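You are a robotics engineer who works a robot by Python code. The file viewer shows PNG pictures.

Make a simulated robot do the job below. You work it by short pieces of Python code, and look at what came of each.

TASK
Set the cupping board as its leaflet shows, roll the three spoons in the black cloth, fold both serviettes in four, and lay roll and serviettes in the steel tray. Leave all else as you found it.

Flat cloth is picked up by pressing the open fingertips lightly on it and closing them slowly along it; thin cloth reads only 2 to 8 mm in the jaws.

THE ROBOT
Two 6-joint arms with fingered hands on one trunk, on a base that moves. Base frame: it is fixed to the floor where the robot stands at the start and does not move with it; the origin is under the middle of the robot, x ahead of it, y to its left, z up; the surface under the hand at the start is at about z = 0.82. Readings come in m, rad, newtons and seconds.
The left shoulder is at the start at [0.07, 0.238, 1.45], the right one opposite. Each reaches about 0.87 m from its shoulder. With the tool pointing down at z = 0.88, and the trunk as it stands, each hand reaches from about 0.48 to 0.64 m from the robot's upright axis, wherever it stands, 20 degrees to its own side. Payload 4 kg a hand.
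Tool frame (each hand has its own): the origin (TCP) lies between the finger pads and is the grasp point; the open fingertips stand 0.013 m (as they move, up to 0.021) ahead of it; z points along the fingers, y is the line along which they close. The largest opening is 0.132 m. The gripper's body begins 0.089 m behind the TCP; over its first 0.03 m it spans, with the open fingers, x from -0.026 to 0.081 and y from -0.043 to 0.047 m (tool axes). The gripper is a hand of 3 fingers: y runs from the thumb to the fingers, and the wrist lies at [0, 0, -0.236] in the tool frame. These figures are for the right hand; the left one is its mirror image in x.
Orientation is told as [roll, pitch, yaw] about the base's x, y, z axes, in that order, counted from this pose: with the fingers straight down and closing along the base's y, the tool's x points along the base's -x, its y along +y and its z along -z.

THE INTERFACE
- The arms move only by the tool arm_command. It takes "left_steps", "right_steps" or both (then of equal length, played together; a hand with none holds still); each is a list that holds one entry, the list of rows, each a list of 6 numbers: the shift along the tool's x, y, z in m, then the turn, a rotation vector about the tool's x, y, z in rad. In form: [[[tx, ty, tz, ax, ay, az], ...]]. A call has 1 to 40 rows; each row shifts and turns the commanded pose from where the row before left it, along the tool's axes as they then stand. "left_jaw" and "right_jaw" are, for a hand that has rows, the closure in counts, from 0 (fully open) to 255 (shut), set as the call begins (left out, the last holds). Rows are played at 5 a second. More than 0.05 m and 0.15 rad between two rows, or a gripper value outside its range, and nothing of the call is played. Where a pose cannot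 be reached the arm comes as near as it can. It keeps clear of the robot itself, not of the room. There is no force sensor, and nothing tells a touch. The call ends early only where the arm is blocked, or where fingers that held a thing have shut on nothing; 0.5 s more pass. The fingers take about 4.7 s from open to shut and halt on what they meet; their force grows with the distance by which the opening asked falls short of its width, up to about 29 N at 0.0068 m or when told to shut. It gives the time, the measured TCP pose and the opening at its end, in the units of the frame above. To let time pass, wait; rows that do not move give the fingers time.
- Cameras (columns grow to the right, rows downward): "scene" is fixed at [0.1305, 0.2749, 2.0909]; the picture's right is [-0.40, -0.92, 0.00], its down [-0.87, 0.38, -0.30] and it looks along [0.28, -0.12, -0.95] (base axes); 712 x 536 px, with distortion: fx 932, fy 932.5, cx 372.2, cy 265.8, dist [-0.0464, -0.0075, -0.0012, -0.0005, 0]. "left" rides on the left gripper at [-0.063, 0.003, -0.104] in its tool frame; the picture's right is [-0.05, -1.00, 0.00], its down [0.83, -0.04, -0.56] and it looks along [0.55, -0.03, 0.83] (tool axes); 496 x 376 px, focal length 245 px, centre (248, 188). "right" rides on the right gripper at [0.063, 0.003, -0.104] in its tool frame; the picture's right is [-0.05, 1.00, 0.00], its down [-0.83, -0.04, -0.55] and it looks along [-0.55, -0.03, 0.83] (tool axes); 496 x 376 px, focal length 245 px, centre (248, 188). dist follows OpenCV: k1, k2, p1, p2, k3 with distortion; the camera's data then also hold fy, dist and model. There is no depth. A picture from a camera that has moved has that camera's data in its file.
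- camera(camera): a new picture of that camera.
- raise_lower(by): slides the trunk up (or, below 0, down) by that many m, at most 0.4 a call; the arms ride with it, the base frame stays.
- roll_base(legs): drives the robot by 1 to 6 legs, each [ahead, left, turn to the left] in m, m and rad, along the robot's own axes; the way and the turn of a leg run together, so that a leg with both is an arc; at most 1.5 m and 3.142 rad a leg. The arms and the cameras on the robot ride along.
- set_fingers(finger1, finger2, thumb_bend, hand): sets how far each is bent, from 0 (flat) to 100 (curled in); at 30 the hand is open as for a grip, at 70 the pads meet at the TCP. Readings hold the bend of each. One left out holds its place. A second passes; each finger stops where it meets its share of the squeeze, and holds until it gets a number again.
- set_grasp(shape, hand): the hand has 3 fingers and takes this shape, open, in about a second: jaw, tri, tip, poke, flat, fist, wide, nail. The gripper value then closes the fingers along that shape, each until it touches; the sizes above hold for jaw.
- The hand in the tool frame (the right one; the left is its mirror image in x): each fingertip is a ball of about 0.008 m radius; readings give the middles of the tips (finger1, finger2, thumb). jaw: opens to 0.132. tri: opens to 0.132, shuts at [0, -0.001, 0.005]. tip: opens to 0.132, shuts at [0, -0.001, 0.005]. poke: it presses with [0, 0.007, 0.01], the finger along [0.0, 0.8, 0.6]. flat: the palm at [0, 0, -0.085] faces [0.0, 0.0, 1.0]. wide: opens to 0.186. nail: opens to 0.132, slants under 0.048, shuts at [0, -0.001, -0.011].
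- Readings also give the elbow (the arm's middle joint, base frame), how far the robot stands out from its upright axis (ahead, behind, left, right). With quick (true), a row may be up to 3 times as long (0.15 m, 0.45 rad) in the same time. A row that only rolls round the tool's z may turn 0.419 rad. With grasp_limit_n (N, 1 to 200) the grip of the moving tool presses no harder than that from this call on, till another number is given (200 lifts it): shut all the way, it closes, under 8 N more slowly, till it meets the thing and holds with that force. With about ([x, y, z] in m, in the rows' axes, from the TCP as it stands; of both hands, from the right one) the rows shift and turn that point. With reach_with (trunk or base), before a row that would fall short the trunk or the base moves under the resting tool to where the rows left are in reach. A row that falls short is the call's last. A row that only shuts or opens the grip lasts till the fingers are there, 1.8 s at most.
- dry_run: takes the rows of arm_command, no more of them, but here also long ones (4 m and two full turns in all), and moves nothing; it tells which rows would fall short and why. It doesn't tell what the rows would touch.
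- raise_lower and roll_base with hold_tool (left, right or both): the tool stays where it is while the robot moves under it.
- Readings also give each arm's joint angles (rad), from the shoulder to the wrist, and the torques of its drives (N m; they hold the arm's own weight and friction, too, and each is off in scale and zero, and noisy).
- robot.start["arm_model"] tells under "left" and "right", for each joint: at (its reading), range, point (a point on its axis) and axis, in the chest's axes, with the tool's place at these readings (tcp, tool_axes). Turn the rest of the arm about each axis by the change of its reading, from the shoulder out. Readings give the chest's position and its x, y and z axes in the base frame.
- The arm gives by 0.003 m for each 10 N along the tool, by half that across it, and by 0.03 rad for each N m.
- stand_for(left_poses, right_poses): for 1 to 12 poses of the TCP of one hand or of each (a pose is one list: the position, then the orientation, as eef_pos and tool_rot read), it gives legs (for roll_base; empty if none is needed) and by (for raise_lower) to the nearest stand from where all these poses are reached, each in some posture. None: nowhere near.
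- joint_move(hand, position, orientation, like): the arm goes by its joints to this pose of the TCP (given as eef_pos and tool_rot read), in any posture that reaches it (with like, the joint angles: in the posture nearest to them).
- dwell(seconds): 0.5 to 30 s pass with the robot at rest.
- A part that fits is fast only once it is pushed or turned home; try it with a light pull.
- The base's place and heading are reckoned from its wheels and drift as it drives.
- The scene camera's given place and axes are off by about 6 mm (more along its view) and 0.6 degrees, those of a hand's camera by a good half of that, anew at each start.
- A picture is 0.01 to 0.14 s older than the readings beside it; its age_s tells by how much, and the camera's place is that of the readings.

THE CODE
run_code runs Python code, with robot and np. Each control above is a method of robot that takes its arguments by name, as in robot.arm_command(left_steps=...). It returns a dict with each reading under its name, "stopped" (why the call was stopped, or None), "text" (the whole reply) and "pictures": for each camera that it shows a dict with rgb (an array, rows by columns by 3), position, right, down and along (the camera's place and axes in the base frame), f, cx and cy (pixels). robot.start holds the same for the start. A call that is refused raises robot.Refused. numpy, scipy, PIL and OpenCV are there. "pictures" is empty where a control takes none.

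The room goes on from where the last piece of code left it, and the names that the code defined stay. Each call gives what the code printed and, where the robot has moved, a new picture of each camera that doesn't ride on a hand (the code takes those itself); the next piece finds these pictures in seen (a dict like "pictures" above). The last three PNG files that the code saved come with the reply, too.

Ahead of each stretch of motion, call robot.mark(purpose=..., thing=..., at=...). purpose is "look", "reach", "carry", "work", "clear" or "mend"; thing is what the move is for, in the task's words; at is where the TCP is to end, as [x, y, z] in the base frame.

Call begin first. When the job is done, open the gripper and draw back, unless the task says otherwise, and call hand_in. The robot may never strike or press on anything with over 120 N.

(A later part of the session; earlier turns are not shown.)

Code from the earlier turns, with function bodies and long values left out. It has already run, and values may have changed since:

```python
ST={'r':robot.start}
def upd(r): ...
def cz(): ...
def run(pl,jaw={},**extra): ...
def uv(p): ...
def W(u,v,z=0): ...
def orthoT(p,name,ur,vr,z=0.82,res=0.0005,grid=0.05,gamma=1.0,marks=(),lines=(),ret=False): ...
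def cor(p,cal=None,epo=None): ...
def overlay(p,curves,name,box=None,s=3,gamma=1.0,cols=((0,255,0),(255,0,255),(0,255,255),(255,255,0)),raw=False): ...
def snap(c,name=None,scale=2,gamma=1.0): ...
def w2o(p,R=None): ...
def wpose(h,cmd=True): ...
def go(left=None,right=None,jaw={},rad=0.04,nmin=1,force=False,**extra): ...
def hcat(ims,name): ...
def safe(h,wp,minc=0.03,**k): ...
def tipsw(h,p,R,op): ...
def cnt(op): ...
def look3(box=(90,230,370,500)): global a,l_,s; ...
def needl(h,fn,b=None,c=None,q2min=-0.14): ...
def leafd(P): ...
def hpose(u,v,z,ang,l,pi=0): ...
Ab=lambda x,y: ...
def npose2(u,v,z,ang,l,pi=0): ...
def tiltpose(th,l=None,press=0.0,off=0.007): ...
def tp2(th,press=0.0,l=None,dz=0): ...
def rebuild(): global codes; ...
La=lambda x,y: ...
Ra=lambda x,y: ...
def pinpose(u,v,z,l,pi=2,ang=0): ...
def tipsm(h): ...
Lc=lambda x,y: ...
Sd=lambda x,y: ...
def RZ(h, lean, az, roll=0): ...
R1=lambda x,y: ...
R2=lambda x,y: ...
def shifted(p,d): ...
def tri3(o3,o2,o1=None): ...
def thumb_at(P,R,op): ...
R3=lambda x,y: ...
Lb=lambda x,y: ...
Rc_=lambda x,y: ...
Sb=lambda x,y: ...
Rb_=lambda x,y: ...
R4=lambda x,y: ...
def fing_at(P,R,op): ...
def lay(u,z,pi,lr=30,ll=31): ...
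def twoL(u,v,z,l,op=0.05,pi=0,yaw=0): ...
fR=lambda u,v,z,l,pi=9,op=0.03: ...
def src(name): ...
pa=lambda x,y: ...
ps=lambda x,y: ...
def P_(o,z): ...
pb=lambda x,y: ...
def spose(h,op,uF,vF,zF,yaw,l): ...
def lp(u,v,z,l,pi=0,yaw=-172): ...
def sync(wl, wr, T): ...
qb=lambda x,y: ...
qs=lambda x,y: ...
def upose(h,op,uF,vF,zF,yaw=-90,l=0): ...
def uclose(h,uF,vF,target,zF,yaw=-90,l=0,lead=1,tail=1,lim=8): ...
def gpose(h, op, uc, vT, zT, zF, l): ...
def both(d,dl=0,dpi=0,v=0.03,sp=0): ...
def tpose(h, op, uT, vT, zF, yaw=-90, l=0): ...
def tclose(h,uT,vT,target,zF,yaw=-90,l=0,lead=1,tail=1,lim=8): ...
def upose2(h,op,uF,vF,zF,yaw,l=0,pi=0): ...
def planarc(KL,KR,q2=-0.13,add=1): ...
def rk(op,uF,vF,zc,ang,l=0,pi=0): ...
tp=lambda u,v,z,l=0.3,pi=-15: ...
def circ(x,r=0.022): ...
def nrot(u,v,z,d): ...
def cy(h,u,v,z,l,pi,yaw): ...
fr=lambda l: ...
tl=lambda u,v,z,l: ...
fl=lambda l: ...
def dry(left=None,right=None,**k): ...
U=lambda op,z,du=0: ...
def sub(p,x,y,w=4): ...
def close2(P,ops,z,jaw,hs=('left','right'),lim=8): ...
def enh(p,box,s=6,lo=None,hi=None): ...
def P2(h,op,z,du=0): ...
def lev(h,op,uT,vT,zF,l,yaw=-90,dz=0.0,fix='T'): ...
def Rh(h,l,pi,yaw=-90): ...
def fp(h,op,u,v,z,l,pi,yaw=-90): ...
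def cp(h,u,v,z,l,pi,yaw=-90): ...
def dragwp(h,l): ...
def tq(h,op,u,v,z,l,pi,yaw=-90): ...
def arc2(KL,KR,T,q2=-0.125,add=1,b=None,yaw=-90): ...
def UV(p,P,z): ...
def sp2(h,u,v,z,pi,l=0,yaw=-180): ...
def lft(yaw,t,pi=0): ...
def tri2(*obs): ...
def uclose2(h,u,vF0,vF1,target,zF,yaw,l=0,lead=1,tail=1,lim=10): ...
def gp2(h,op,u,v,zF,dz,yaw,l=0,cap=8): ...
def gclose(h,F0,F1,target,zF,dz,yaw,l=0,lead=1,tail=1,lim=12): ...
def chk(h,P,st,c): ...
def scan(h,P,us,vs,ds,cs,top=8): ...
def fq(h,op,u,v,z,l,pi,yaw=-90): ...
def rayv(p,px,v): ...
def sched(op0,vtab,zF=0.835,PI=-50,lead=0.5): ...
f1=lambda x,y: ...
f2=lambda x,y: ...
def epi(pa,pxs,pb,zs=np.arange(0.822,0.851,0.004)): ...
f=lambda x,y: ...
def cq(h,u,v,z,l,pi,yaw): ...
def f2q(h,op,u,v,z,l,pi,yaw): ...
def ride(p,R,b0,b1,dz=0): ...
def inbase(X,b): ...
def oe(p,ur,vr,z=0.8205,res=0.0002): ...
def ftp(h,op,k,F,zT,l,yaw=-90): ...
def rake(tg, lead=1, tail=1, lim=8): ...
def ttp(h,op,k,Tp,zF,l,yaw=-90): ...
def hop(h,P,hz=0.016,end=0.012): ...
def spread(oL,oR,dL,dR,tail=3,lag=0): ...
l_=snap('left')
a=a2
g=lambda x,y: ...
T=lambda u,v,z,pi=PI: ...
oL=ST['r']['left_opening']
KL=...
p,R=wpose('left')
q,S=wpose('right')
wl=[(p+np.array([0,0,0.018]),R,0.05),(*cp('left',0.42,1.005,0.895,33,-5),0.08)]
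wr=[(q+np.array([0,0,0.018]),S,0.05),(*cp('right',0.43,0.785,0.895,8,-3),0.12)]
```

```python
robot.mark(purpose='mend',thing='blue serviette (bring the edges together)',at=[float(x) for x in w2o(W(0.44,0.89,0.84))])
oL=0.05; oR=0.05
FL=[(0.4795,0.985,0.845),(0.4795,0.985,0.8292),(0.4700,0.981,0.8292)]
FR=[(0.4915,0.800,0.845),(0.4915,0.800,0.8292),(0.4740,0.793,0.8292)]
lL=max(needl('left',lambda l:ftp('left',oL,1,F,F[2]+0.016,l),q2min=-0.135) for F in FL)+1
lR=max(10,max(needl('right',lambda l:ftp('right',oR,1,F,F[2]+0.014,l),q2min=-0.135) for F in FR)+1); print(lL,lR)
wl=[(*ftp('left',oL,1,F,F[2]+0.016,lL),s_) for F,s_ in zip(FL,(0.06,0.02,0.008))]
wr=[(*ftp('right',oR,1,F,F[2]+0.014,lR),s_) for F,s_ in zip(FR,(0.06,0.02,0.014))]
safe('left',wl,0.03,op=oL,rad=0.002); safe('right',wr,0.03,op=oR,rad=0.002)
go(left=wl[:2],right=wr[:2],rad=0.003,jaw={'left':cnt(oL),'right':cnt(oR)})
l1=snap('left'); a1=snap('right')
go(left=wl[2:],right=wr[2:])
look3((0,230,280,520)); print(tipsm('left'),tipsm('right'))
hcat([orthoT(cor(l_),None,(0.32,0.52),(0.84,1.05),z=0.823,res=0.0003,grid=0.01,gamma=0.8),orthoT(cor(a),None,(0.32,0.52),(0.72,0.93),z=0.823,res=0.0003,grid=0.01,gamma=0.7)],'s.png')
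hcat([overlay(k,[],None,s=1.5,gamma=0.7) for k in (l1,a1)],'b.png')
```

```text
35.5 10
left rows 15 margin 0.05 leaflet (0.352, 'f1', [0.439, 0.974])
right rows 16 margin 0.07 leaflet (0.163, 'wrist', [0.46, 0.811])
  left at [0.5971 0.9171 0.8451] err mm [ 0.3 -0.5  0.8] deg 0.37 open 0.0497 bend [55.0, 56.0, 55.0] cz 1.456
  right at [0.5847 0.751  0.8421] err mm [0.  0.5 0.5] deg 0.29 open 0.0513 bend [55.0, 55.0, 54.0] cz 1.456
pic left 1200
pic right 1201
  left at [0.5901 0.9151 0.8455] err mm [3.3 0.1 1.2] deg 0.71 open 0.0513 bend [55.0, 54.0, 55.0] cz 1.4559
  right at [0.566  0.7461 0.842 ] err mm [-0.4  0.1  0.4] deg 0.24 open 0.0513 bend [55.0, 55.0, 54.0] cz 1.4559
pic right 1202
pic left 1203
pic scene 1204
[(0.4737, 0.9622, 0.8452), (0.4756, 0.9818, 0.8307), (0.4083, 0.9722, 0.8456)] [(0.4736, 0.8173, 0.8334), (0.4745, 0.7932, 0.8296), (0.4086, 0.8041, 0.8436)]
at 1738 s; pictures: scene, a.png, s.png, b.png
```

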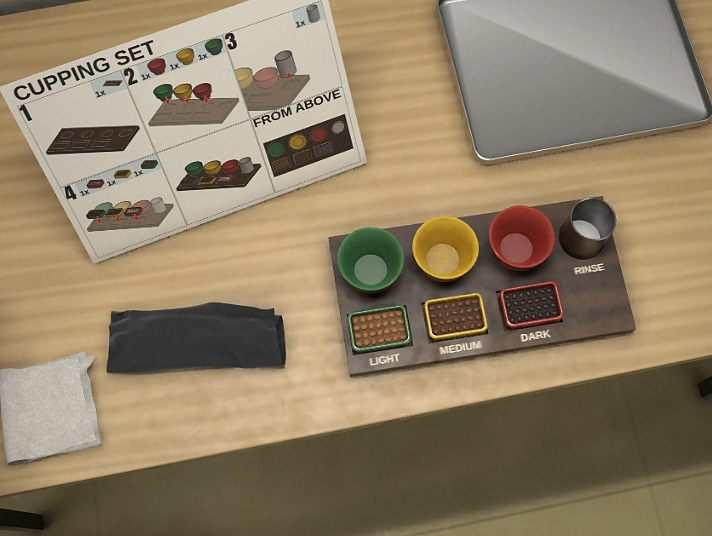

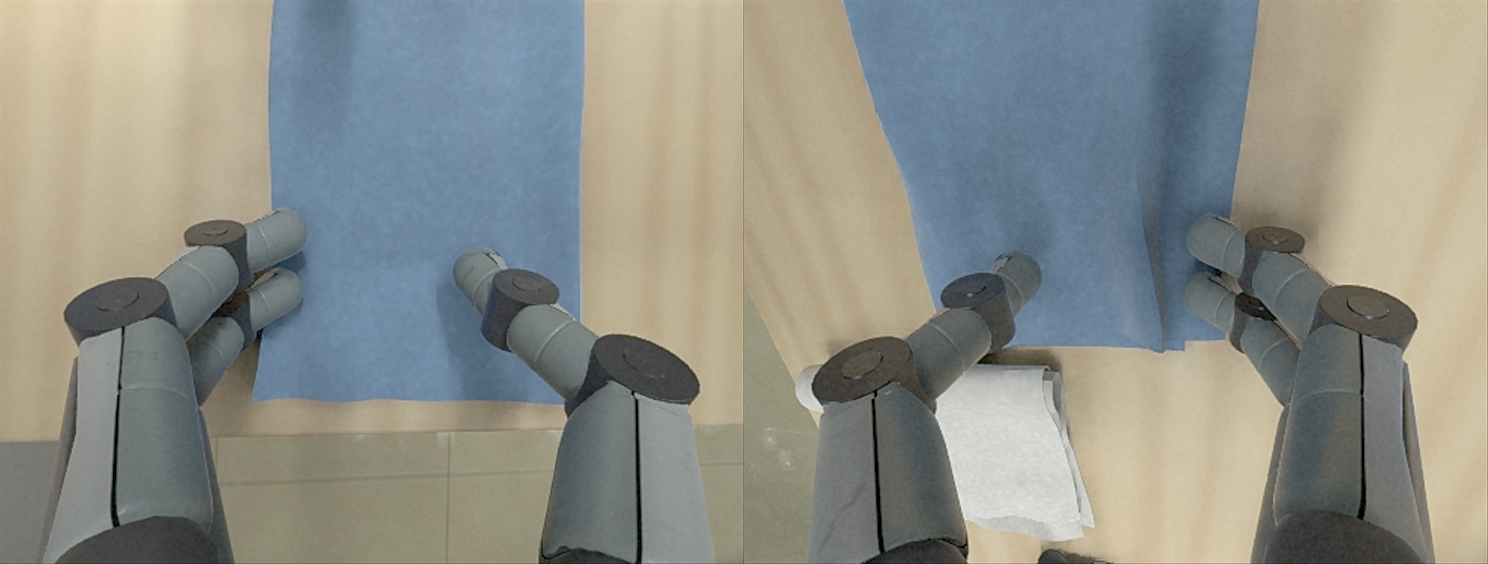

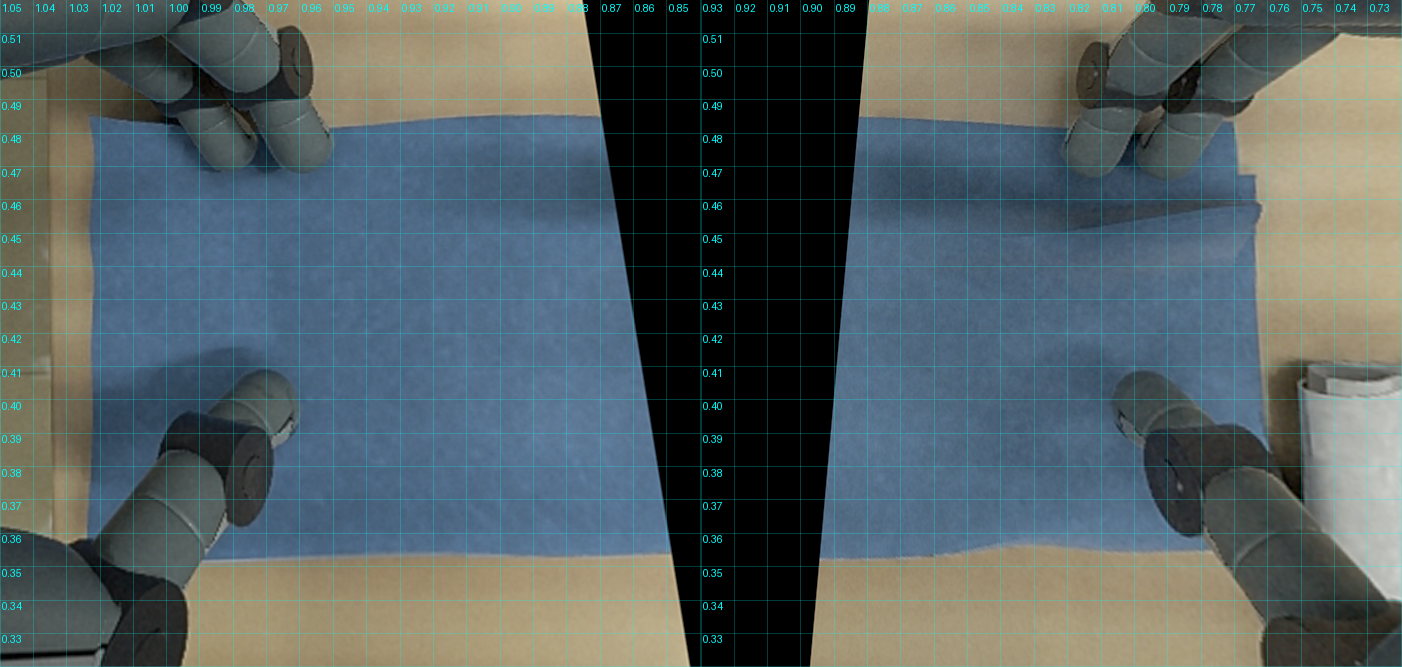

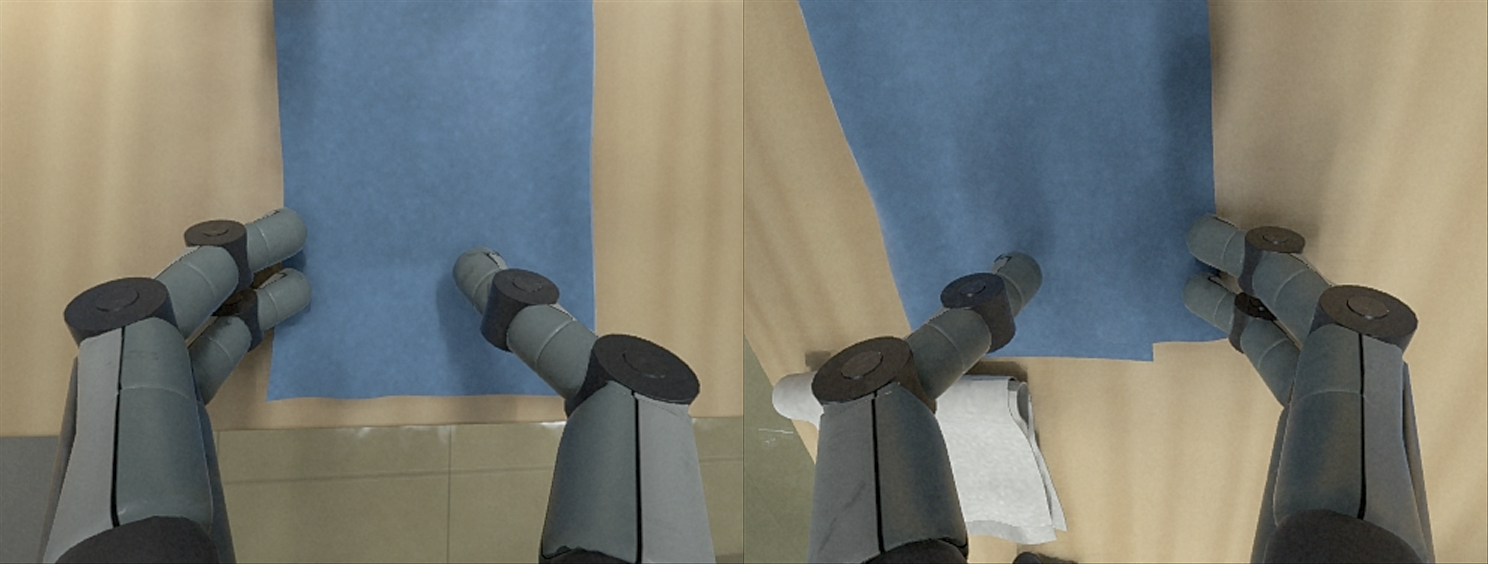

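```python
oL=0.0513; oR=0.0513
TL=(0.4065,0.9725,0.8299); TR=(0.4065,0.8045,0.8299); zF=0.8295
lL=needl('left',lambda l:ttp('left',oL,1,(0.39,0.9725,0.83),zF,l),q2min=-0.135)+0.5; lR=10; print(lL)
go(left=[(*ttp('left',oL,1,TL,zF,lL),0.04)],right=[(*ttp('right',oR,1,TR,zF,lR),0.04)],nmin=4)
d=0.013; n=5
pl={h:[w2o(*ttp(h,max(o-d,o-0.0056*(i+0.5)),1,Tp,zF,l)) for i in range(1,n+1)] for h,o,Tp,l in (('left',oL,TL,lL),('right',oR,TR,lR))}
run(pl,{'left':cnt(oL-d+0.001),'right':cnt(oR-d+0.001)})
l1=snap('left'); a1=snap('right'); print(tipsm('left'),tipsm('right'))
hcat([overlay(k,[],None,s=1.5,gamma=0.7) for k in (l1,a1)],'a.png')
hcat([orthoT(cor(l1),None,(0.32,0.52),(0.84,1.05),z=0.823,res=0.0003,grid=0.01,gamma=0.8),orthoT(cor(a1),None,(0.32,0.52),(0.72,0.93),z=0.823,res=0.0003,grid=0.01,gamma=0.7)],'s.png')
```

```text
37.5
  left at [0.5877 0.9156 0.839 ] err mm [-1.1 -0.1  2. ] deg 0.24 open 0.0493 bend [55.0, 55.0, 55.0] cz 1.456
  right at [0.5643 0.7461 0.8365] err mm [-0.4  0.   1.2] deg 0.12 open 0.0502 bend [55.0, 55.0, 55.0] cz 1.456
  left at [0.5831 0.9158 0.8388] err mm [ 0.9 -0.8  1.8] deg 0.24 open 0.0385 bend [58.0, 58.0, 59.0] cz 1.4559
  right at [0.5584 0.7468 0.8352] err mm [ 0.2 -0.2 -0.1] deg 0.22 open 0.0295 bend [62.0, 63.0, 62.0] cz 1.4559
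pic left 1205
pic right 1206
[(0.4623, 0.962, 0.8459), (0.4642, 0.9807, 0.8316), (0.4088, 0.9724, 0.8318)] [(0.456, 0.8164, 0.8353), (0.4555, 0.7923, 0.8294), (0.4152, 0.8039, 0.8314)]
at 1742 s; pictures: scene, a.png, s.png
```

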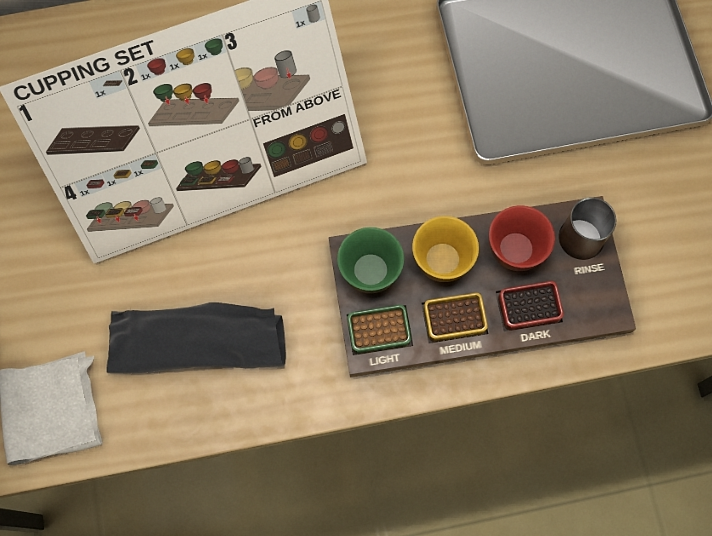

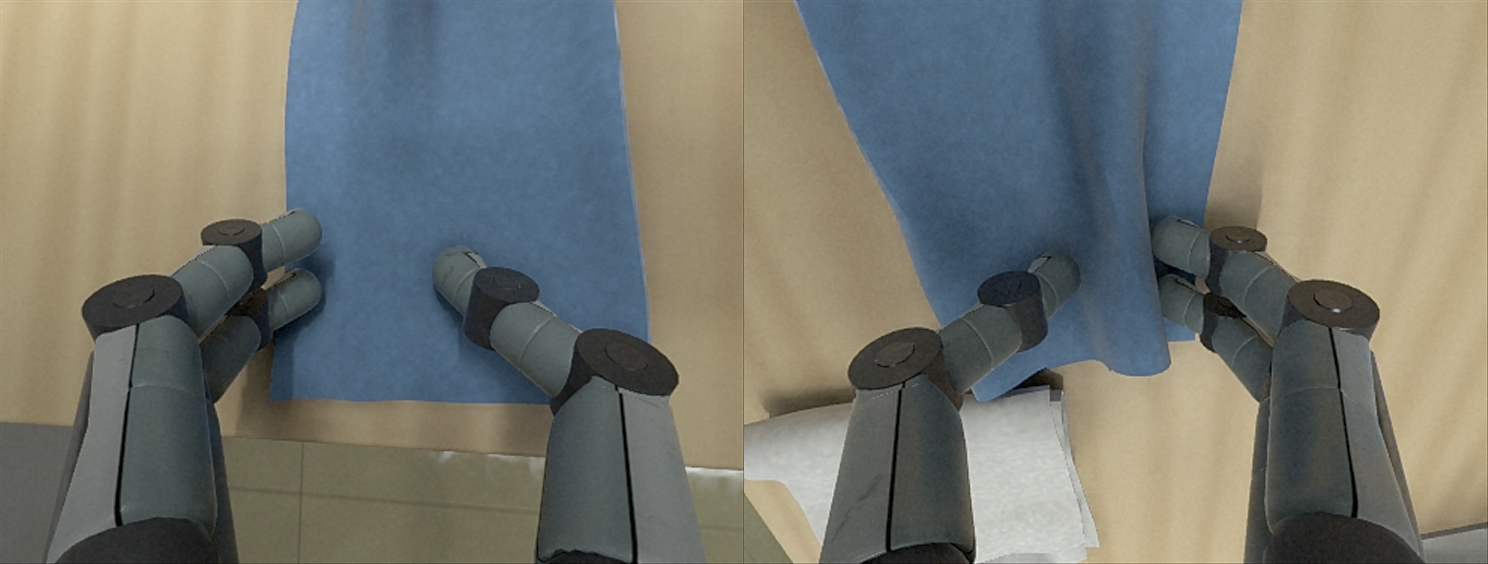

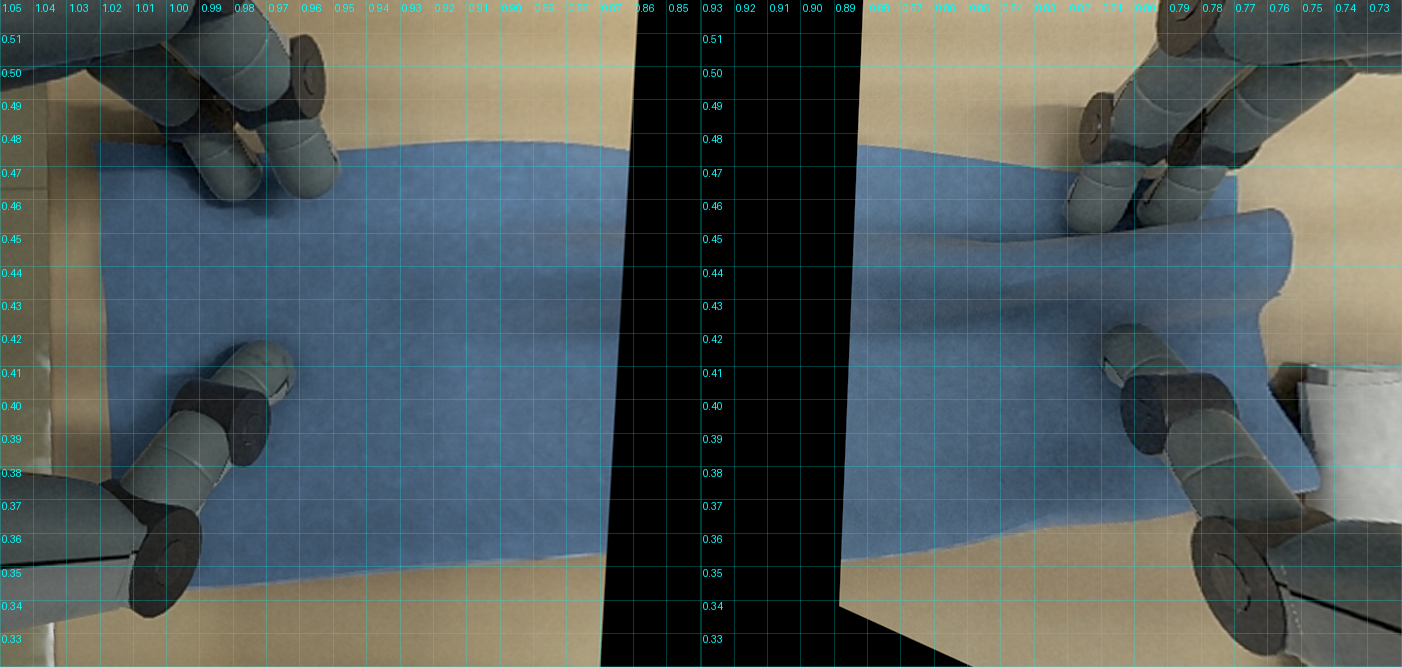

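```python
o0=0.038; o1=0.062; FR=(0.461,0.7928,0.8293); n=8
pl={'right':[w2o(*ftp('right',min(o1,o0+0.0056*(i-0.5)),1,FR,0.8299,lR)) for i in range(1,n+1)]}
run(pl,{'right':cnt(o1+0.001)})
look3((0,230,280,520)); print(tipsm('left'),tipsm('right'))
hcat([orthoT(cor(l_),None,(0.32,0.52),(0.84,1.05),z=0.823,res=0.0003,grid=0.01,gamma=0.8),orthoT(cor(a),None,(0.32,0.52),(0.72,0.93),z=0.823,res=0.0003,grid=0.01,gamma=0.7)],'s.png')
```

```text
right at [0.5456 0.7486 0.8356] err mm [-0.1 -0.2  0.4] deg 0.34 open 0.0438 bend [59.0, 57.0, 57.0] cz 1.456
pic right 1207
pic left 1208
pic scene 1209
[(0.4621, 0.9622, 0.8465), (0.464, 0.9809, 0.8323), (0.406, 0.9721, 0.8324)] [(0.4491, 0.8158, 0.8353), (0.4519, 0.7925, 0.8299), (0.3917, 0.8035, 0.8318)]
at 1744 s; pictures: scene, a.png, s.png
```

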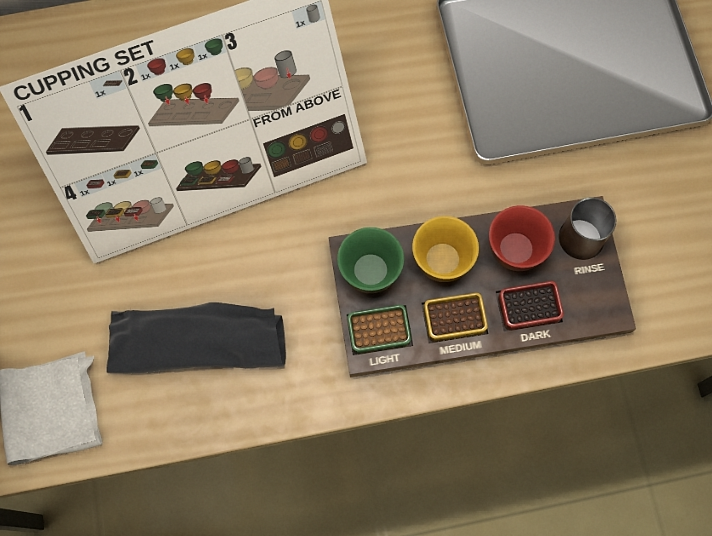

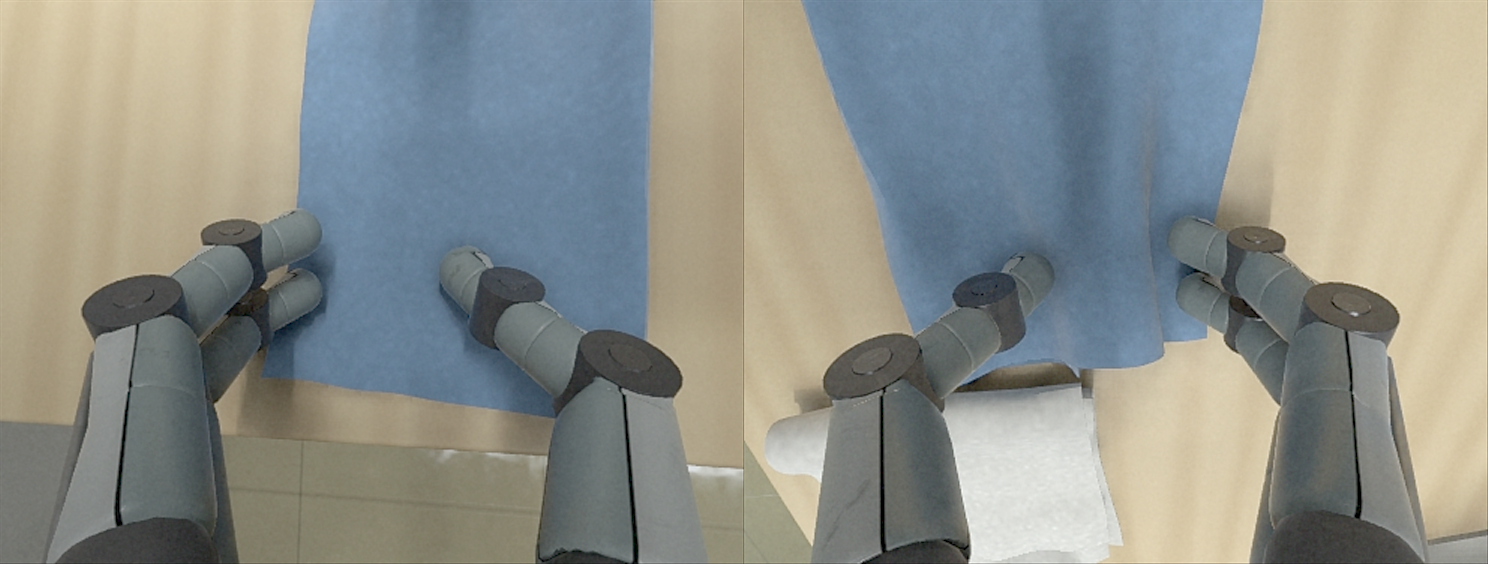

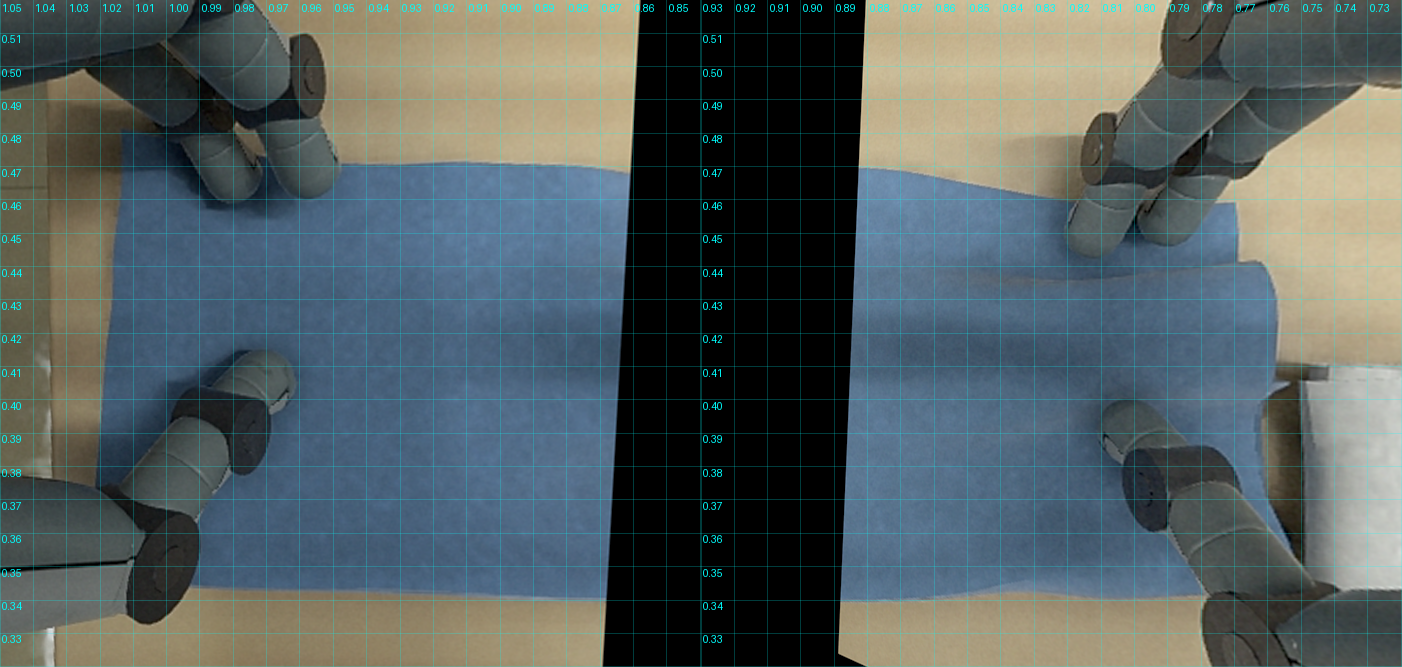

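```python
run({'right':[w2o(*ftp('right',o1,1,(0.458,0.7928,0.8294),0.8302,lR))]*6},{'right':cnt(o1+0.001)},grasp_limit_n=25)
look3((0,230,280,520)); print(tipsm('left'),tipsm('right'))
hcat([orthoT(cor(l_),None,(0.31,0.51),(0.84,1.05),z=0.823,res=0.0003,grid=0.01,gamma=0.8),orthoT(cor(a),None,(0.31,0.51),(0.72,0.93),z=0.823,res=0.0003,grid=0.01,gamma=0.7)],'s.png')
```

```text
right at [0.5431 0.7485 0.8362] err mm [ 0.3 -0.7  0.8] deg 0.19 open 0.0411 bend [59.0, 57.0, 57.0] cz 1.456
pic right 1210
pic left 1211
pic scene 1212
[(0.4618, 0.9621, 0.8463), (0.4636, 0.9808, 0.832), (0.4056, 0.9719, 0.8321)] [(0.4448, 0.8153, 0.8344), (0.4494, 0.792, 0.8304), (0.3894, 0.8034, 0.8317)]
at 1745 s; pictures: scene, a.png, s.png
```

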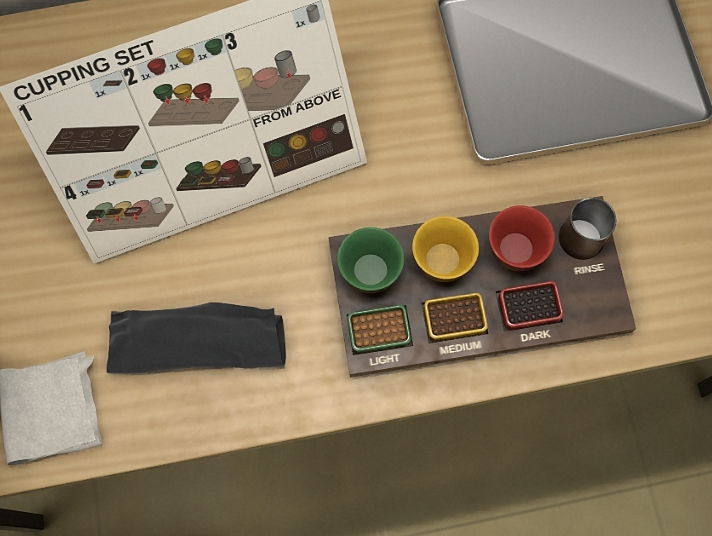

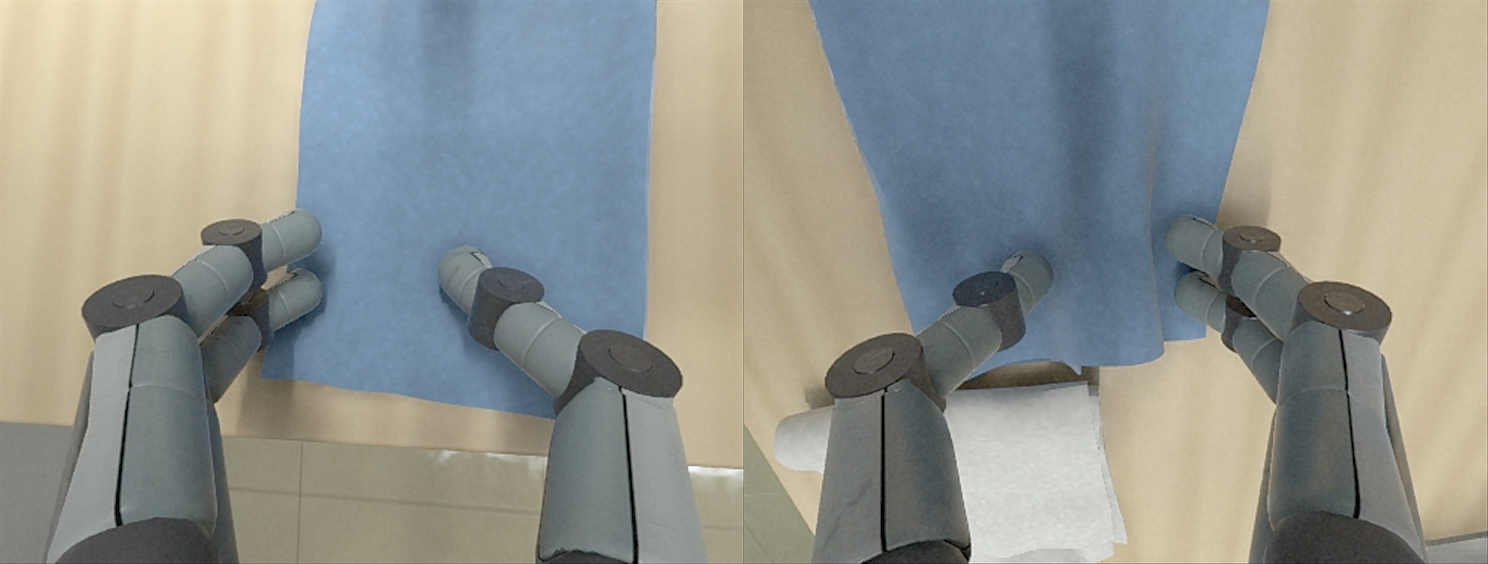

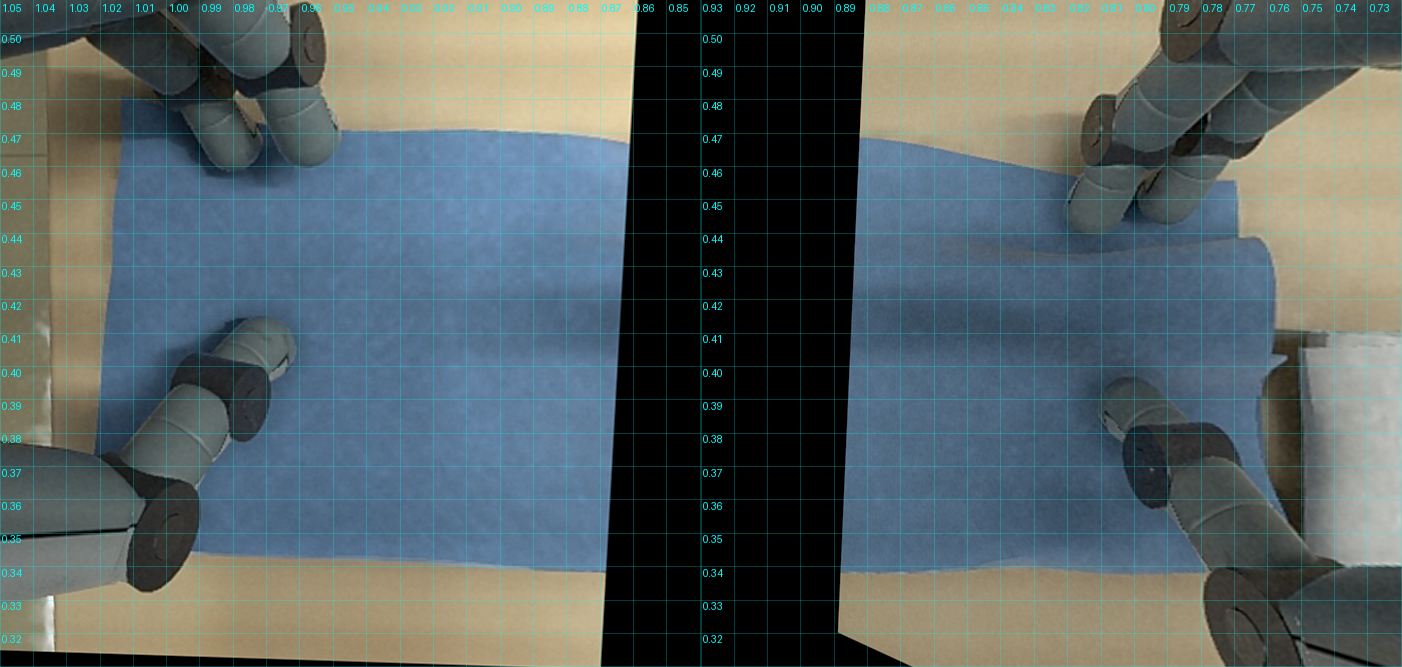

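```python
q,S=wpose('right')
go(right=[(q+np.array([0,0,0.02]),S,0.04),(*cp('right',0.415,0.775,0.875,8,-3),0.06)],rad=0.006)
look3((0,230,280,520)); print(tipsm('left'),tipsm('right'))
hcat([overlay(a,[],None,box=(150,60,350,260),s=3.4,gamma=0.65),orthoT(cor(a),None,(0.31,0.51),(0.72,0.93),z=0.823,res=0.0003,grid=0.01,gamma=0.7)],'s.png')
```

```text
right at [0.5337 0.7205 0.8791] err mm [-0.9 -0.3  0.1] deg 0.16 open 0.0627 bend [51.0, 51.0, 51.0] cz 1.4559
pic right 1213
pic left 1214
pic scene 1215
[(0.4618, 0.9619, 0.8459), (0.4636, 0.9806, 0.8317), (0.4056, 0.9718, 0.8318)] [(0.4531, 0.7871, 0.8778), (0.454, 0.7629, 0.8741), (0.3735, 0.7753, 0.8731)]
at 1747 s; pictures: scene, a.png, s.png
```

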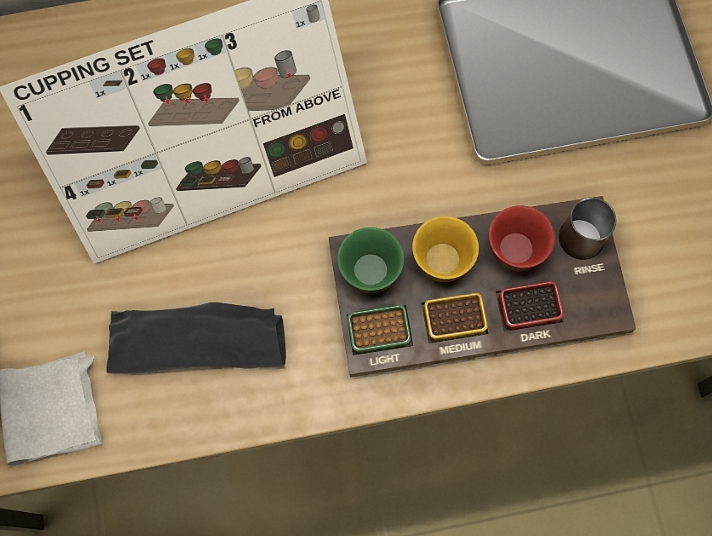

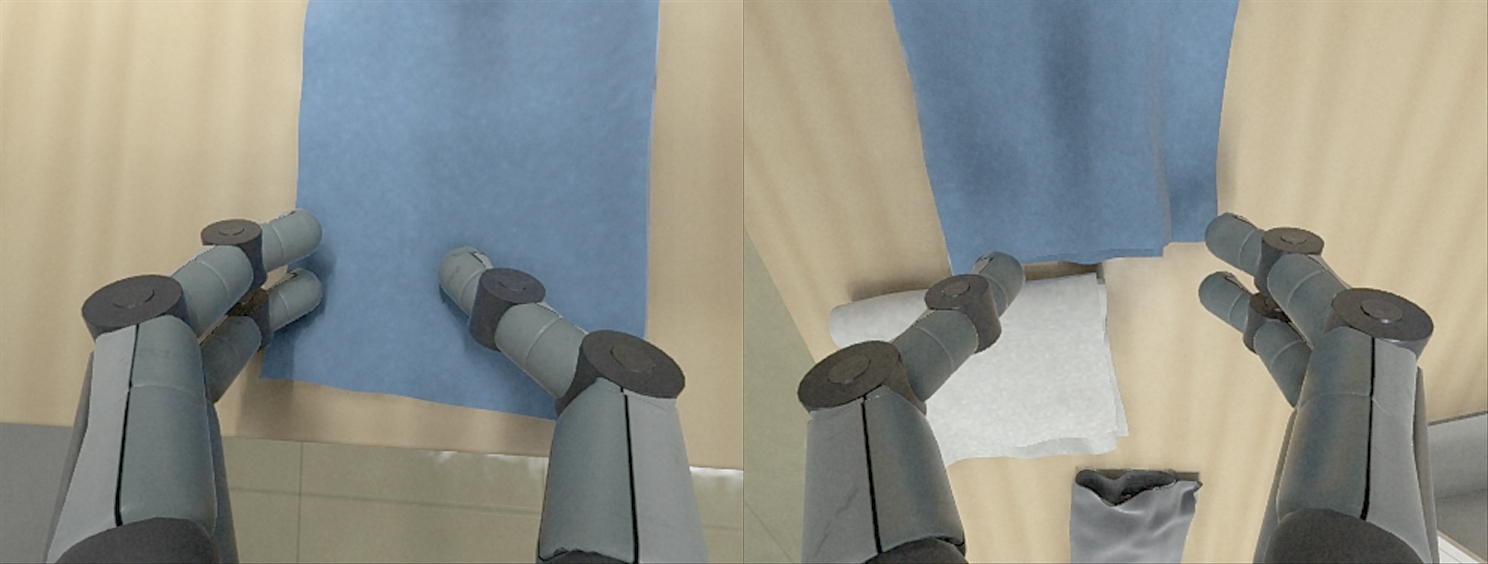

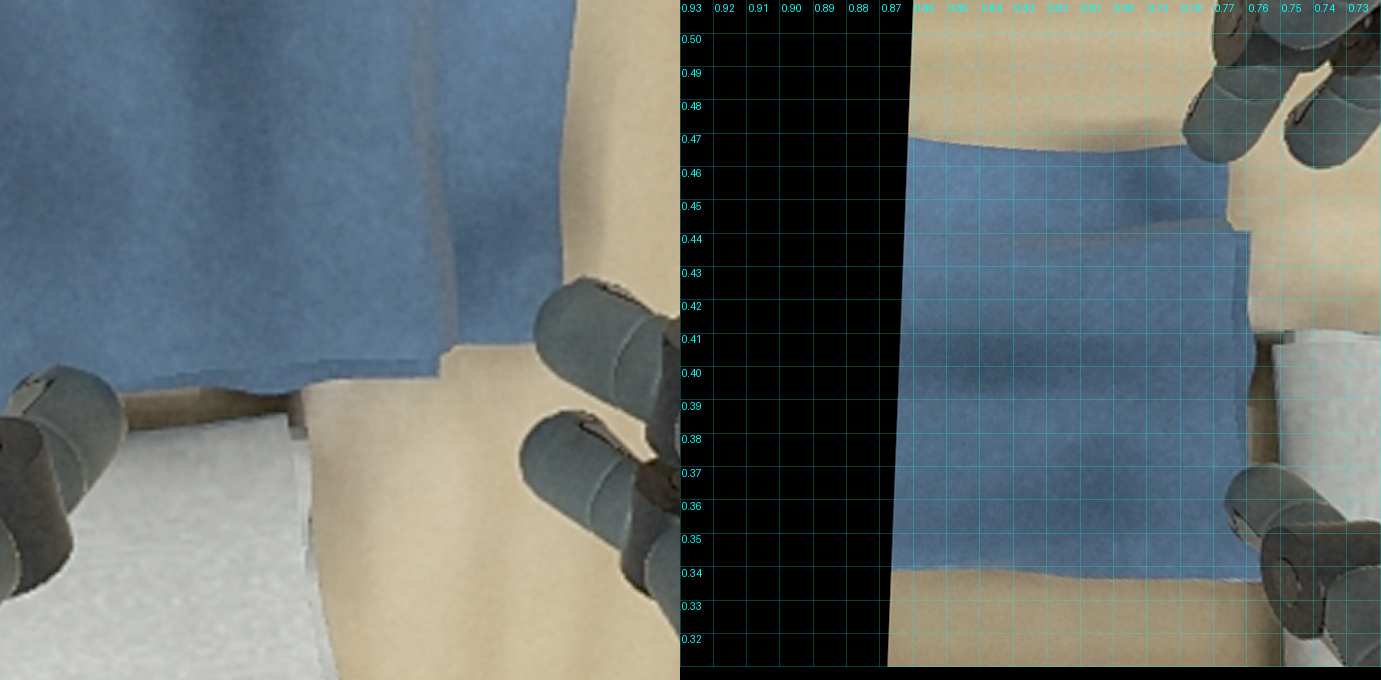

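```python
oR=0.032; YR=-105; lR=22
FR=(0.433,0.7585,0.841)
P=ftp('right',oR,1,FR,0.8425,lR,YR); print([(uv(t).round(4).tolist(),round(float(t[2]),4)) for t in tipsw('right',*P,oR)],chk('right',[P],None,cz()))
a0=a
safe('right',[(*P,0.05)],0.03,op=oR); go(right=[(*P,0.05)],jaw={'right':cnt(oR)},nmin=7)
a=snap('right'); print(tipsm('right'),uv(cor(a)['position']))
hcat([overlay(a,[],None,box=(150,90,330,270),s=4,gamma=0.65),orthoT(cor(a),None,(0.36,0.48),(0.72,0.84),z=0.8215,res=0.00017,grid=0.01,gamma=0.7)],'s.png')
```

```text
[([0.4381, 0.7802], 0.85), ([0.433, 0.7585], 0.841), ([0.3882, 0.7817], 0.8425)] [(0.04, 0.73)]
right rows 5 margin 0.11 leaflet (0.144, 'f1', [0.412, 0.774])
  right at [0.5313 0.7197 0.848 ] err mm [-0.1 -0.9 -0.3] deg 0.18 open 0.0326 bend [60.0, 61.0, 60.0] cz 1.4559
pic right 1216
[(0.4376, 0.7793, 0.8499), (0.4328, 0.7573, 0.8406), (0.3882, 0.7806, 0.8425)] [0.4142 0.7985]
at 1748 s; pictures: scene, s.png
```

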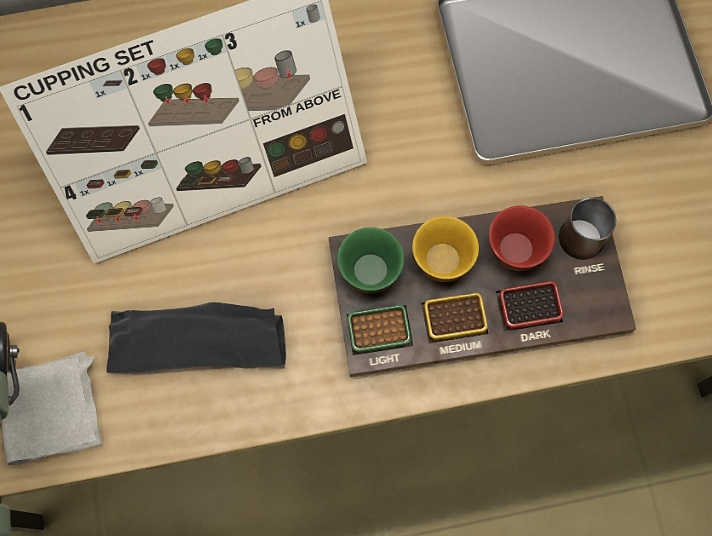

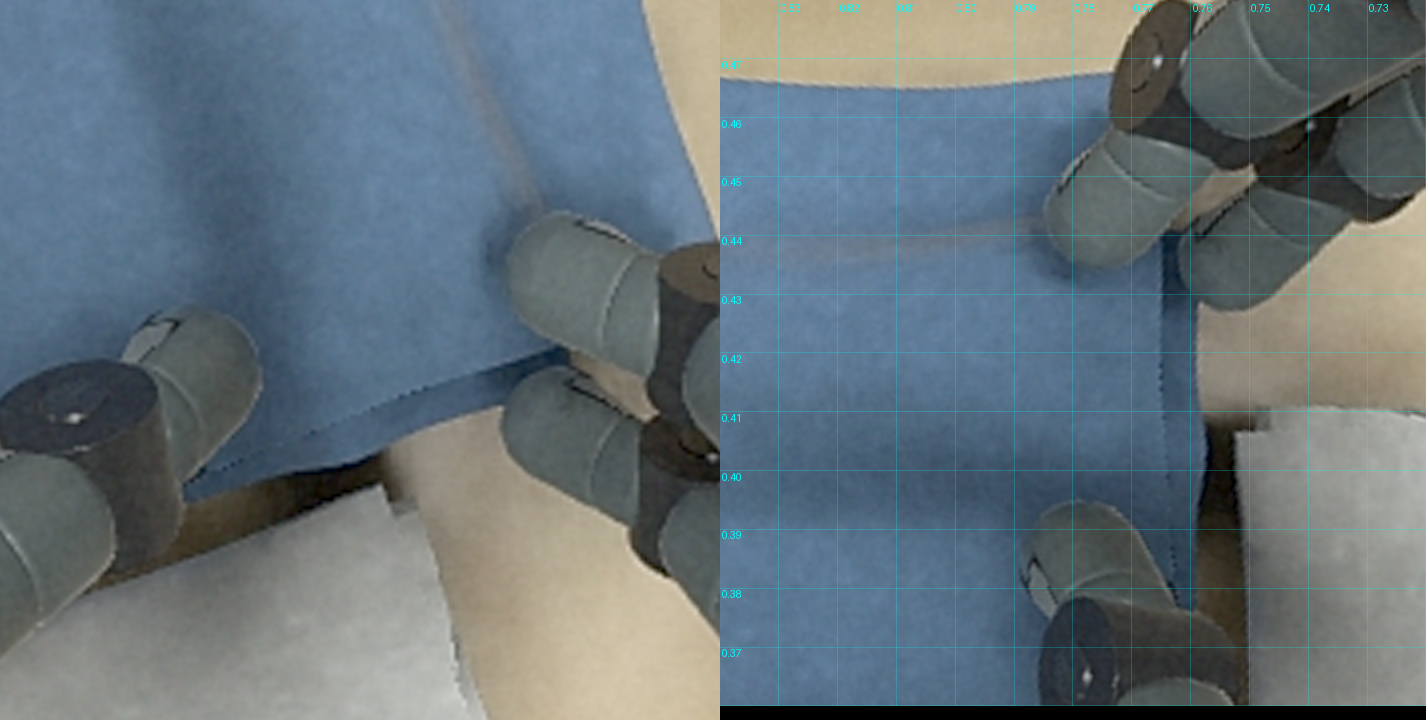

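```python
FR=(0.431,0.7593,0.8288)
P=ftp('right',oR,1,FR,0.8312,lR,YR)
go(right=[(*P,0.015)],nmin=5)
a1=snap('right'); print(tipsm('right'))
r=upd(robot.set_fingers(thumb_bend=47,hand='right')); print(r['right_bend'],r['right_opening'],r['stopped'])
a=snap('right'); print(tipsm('right'))
hcat([orthoT(cor(k),None,(0.32,0.49),(0.72,0.87),z=0.8215,res=0.0002,grid=0.01,gamma=0.7) for k in (a1,a)],'s.png')
```

```text
right at [0.5299 0.721  0.8377] err mm [ 0.3 -0.7  1.2] deg 0.28 open 0.0328 bend [60.0, 61.0, 60.0] cz 1.456
pic right 1217
[(0.4361, 0.7804, 0.8393), (0.4301, 0.7591, 0.8296), (0.3866, 0.7818, 0.8326)]
[60.0, 61.0, 47.0] 0.0576 None
pic right 1218
[(0.4361, 0.7804, 0.8392), (0.4301, 0.7591, 0.8295), (0.3646, 0.788, 0.8305)]
at 1751 s; pictures: scene, s.png
```

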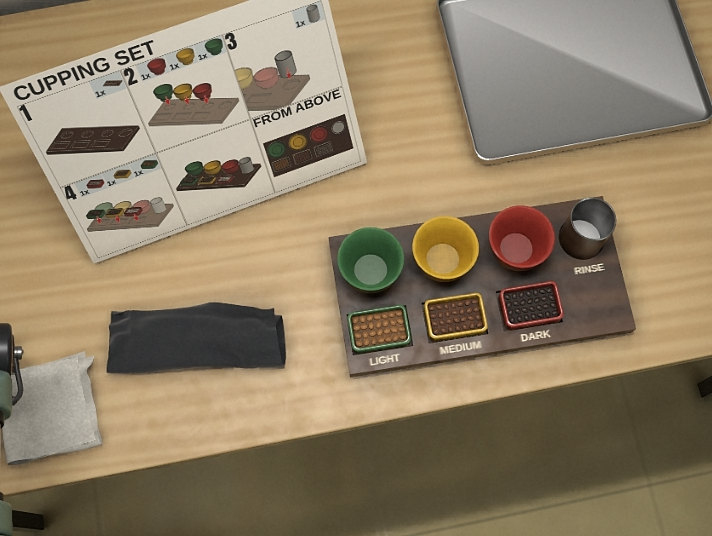

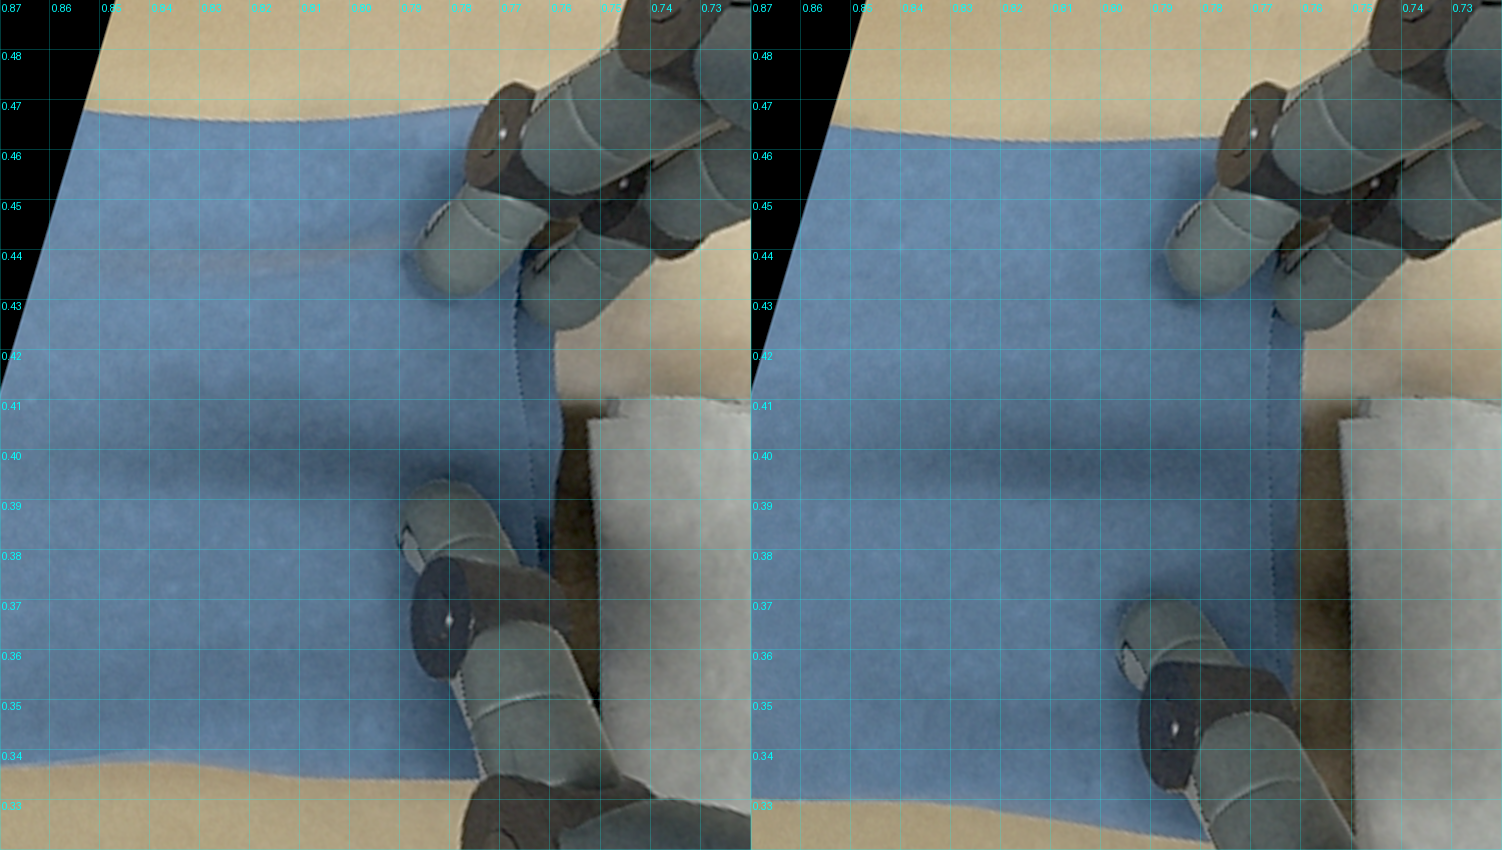

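```python
a1=a
r=upd(robot.set_fingers(thumb_bend=37,hand='right')); print(r['right_bend'],r['right_opening'],r['stopped'])
a=snap('right'); l_=snap('left'); print(tipsm('right'))
hcat([orthoT(cor(l_),None,(0.30,0.50),(0.84,1.05),z=0.823,res=0.0003,grid=0.01,gamma=0.8),orthoT(cor(a),None,(0.30,0.50),(0.72,0.93),z=0.823,res=0.0003,grid=0.01,gamma=0.7)],'s.png')
```

```text
[60.0, 61.0, 39.0] 0.0746 None
pic right 1219
pic left 1220
[(0.4361, 0.7804, 0.8393), (0.4301, 0.7591, 0.8296), (0.348, 0.792, 0.8302)]
at 1752 s; pictures: scene, s.png
```

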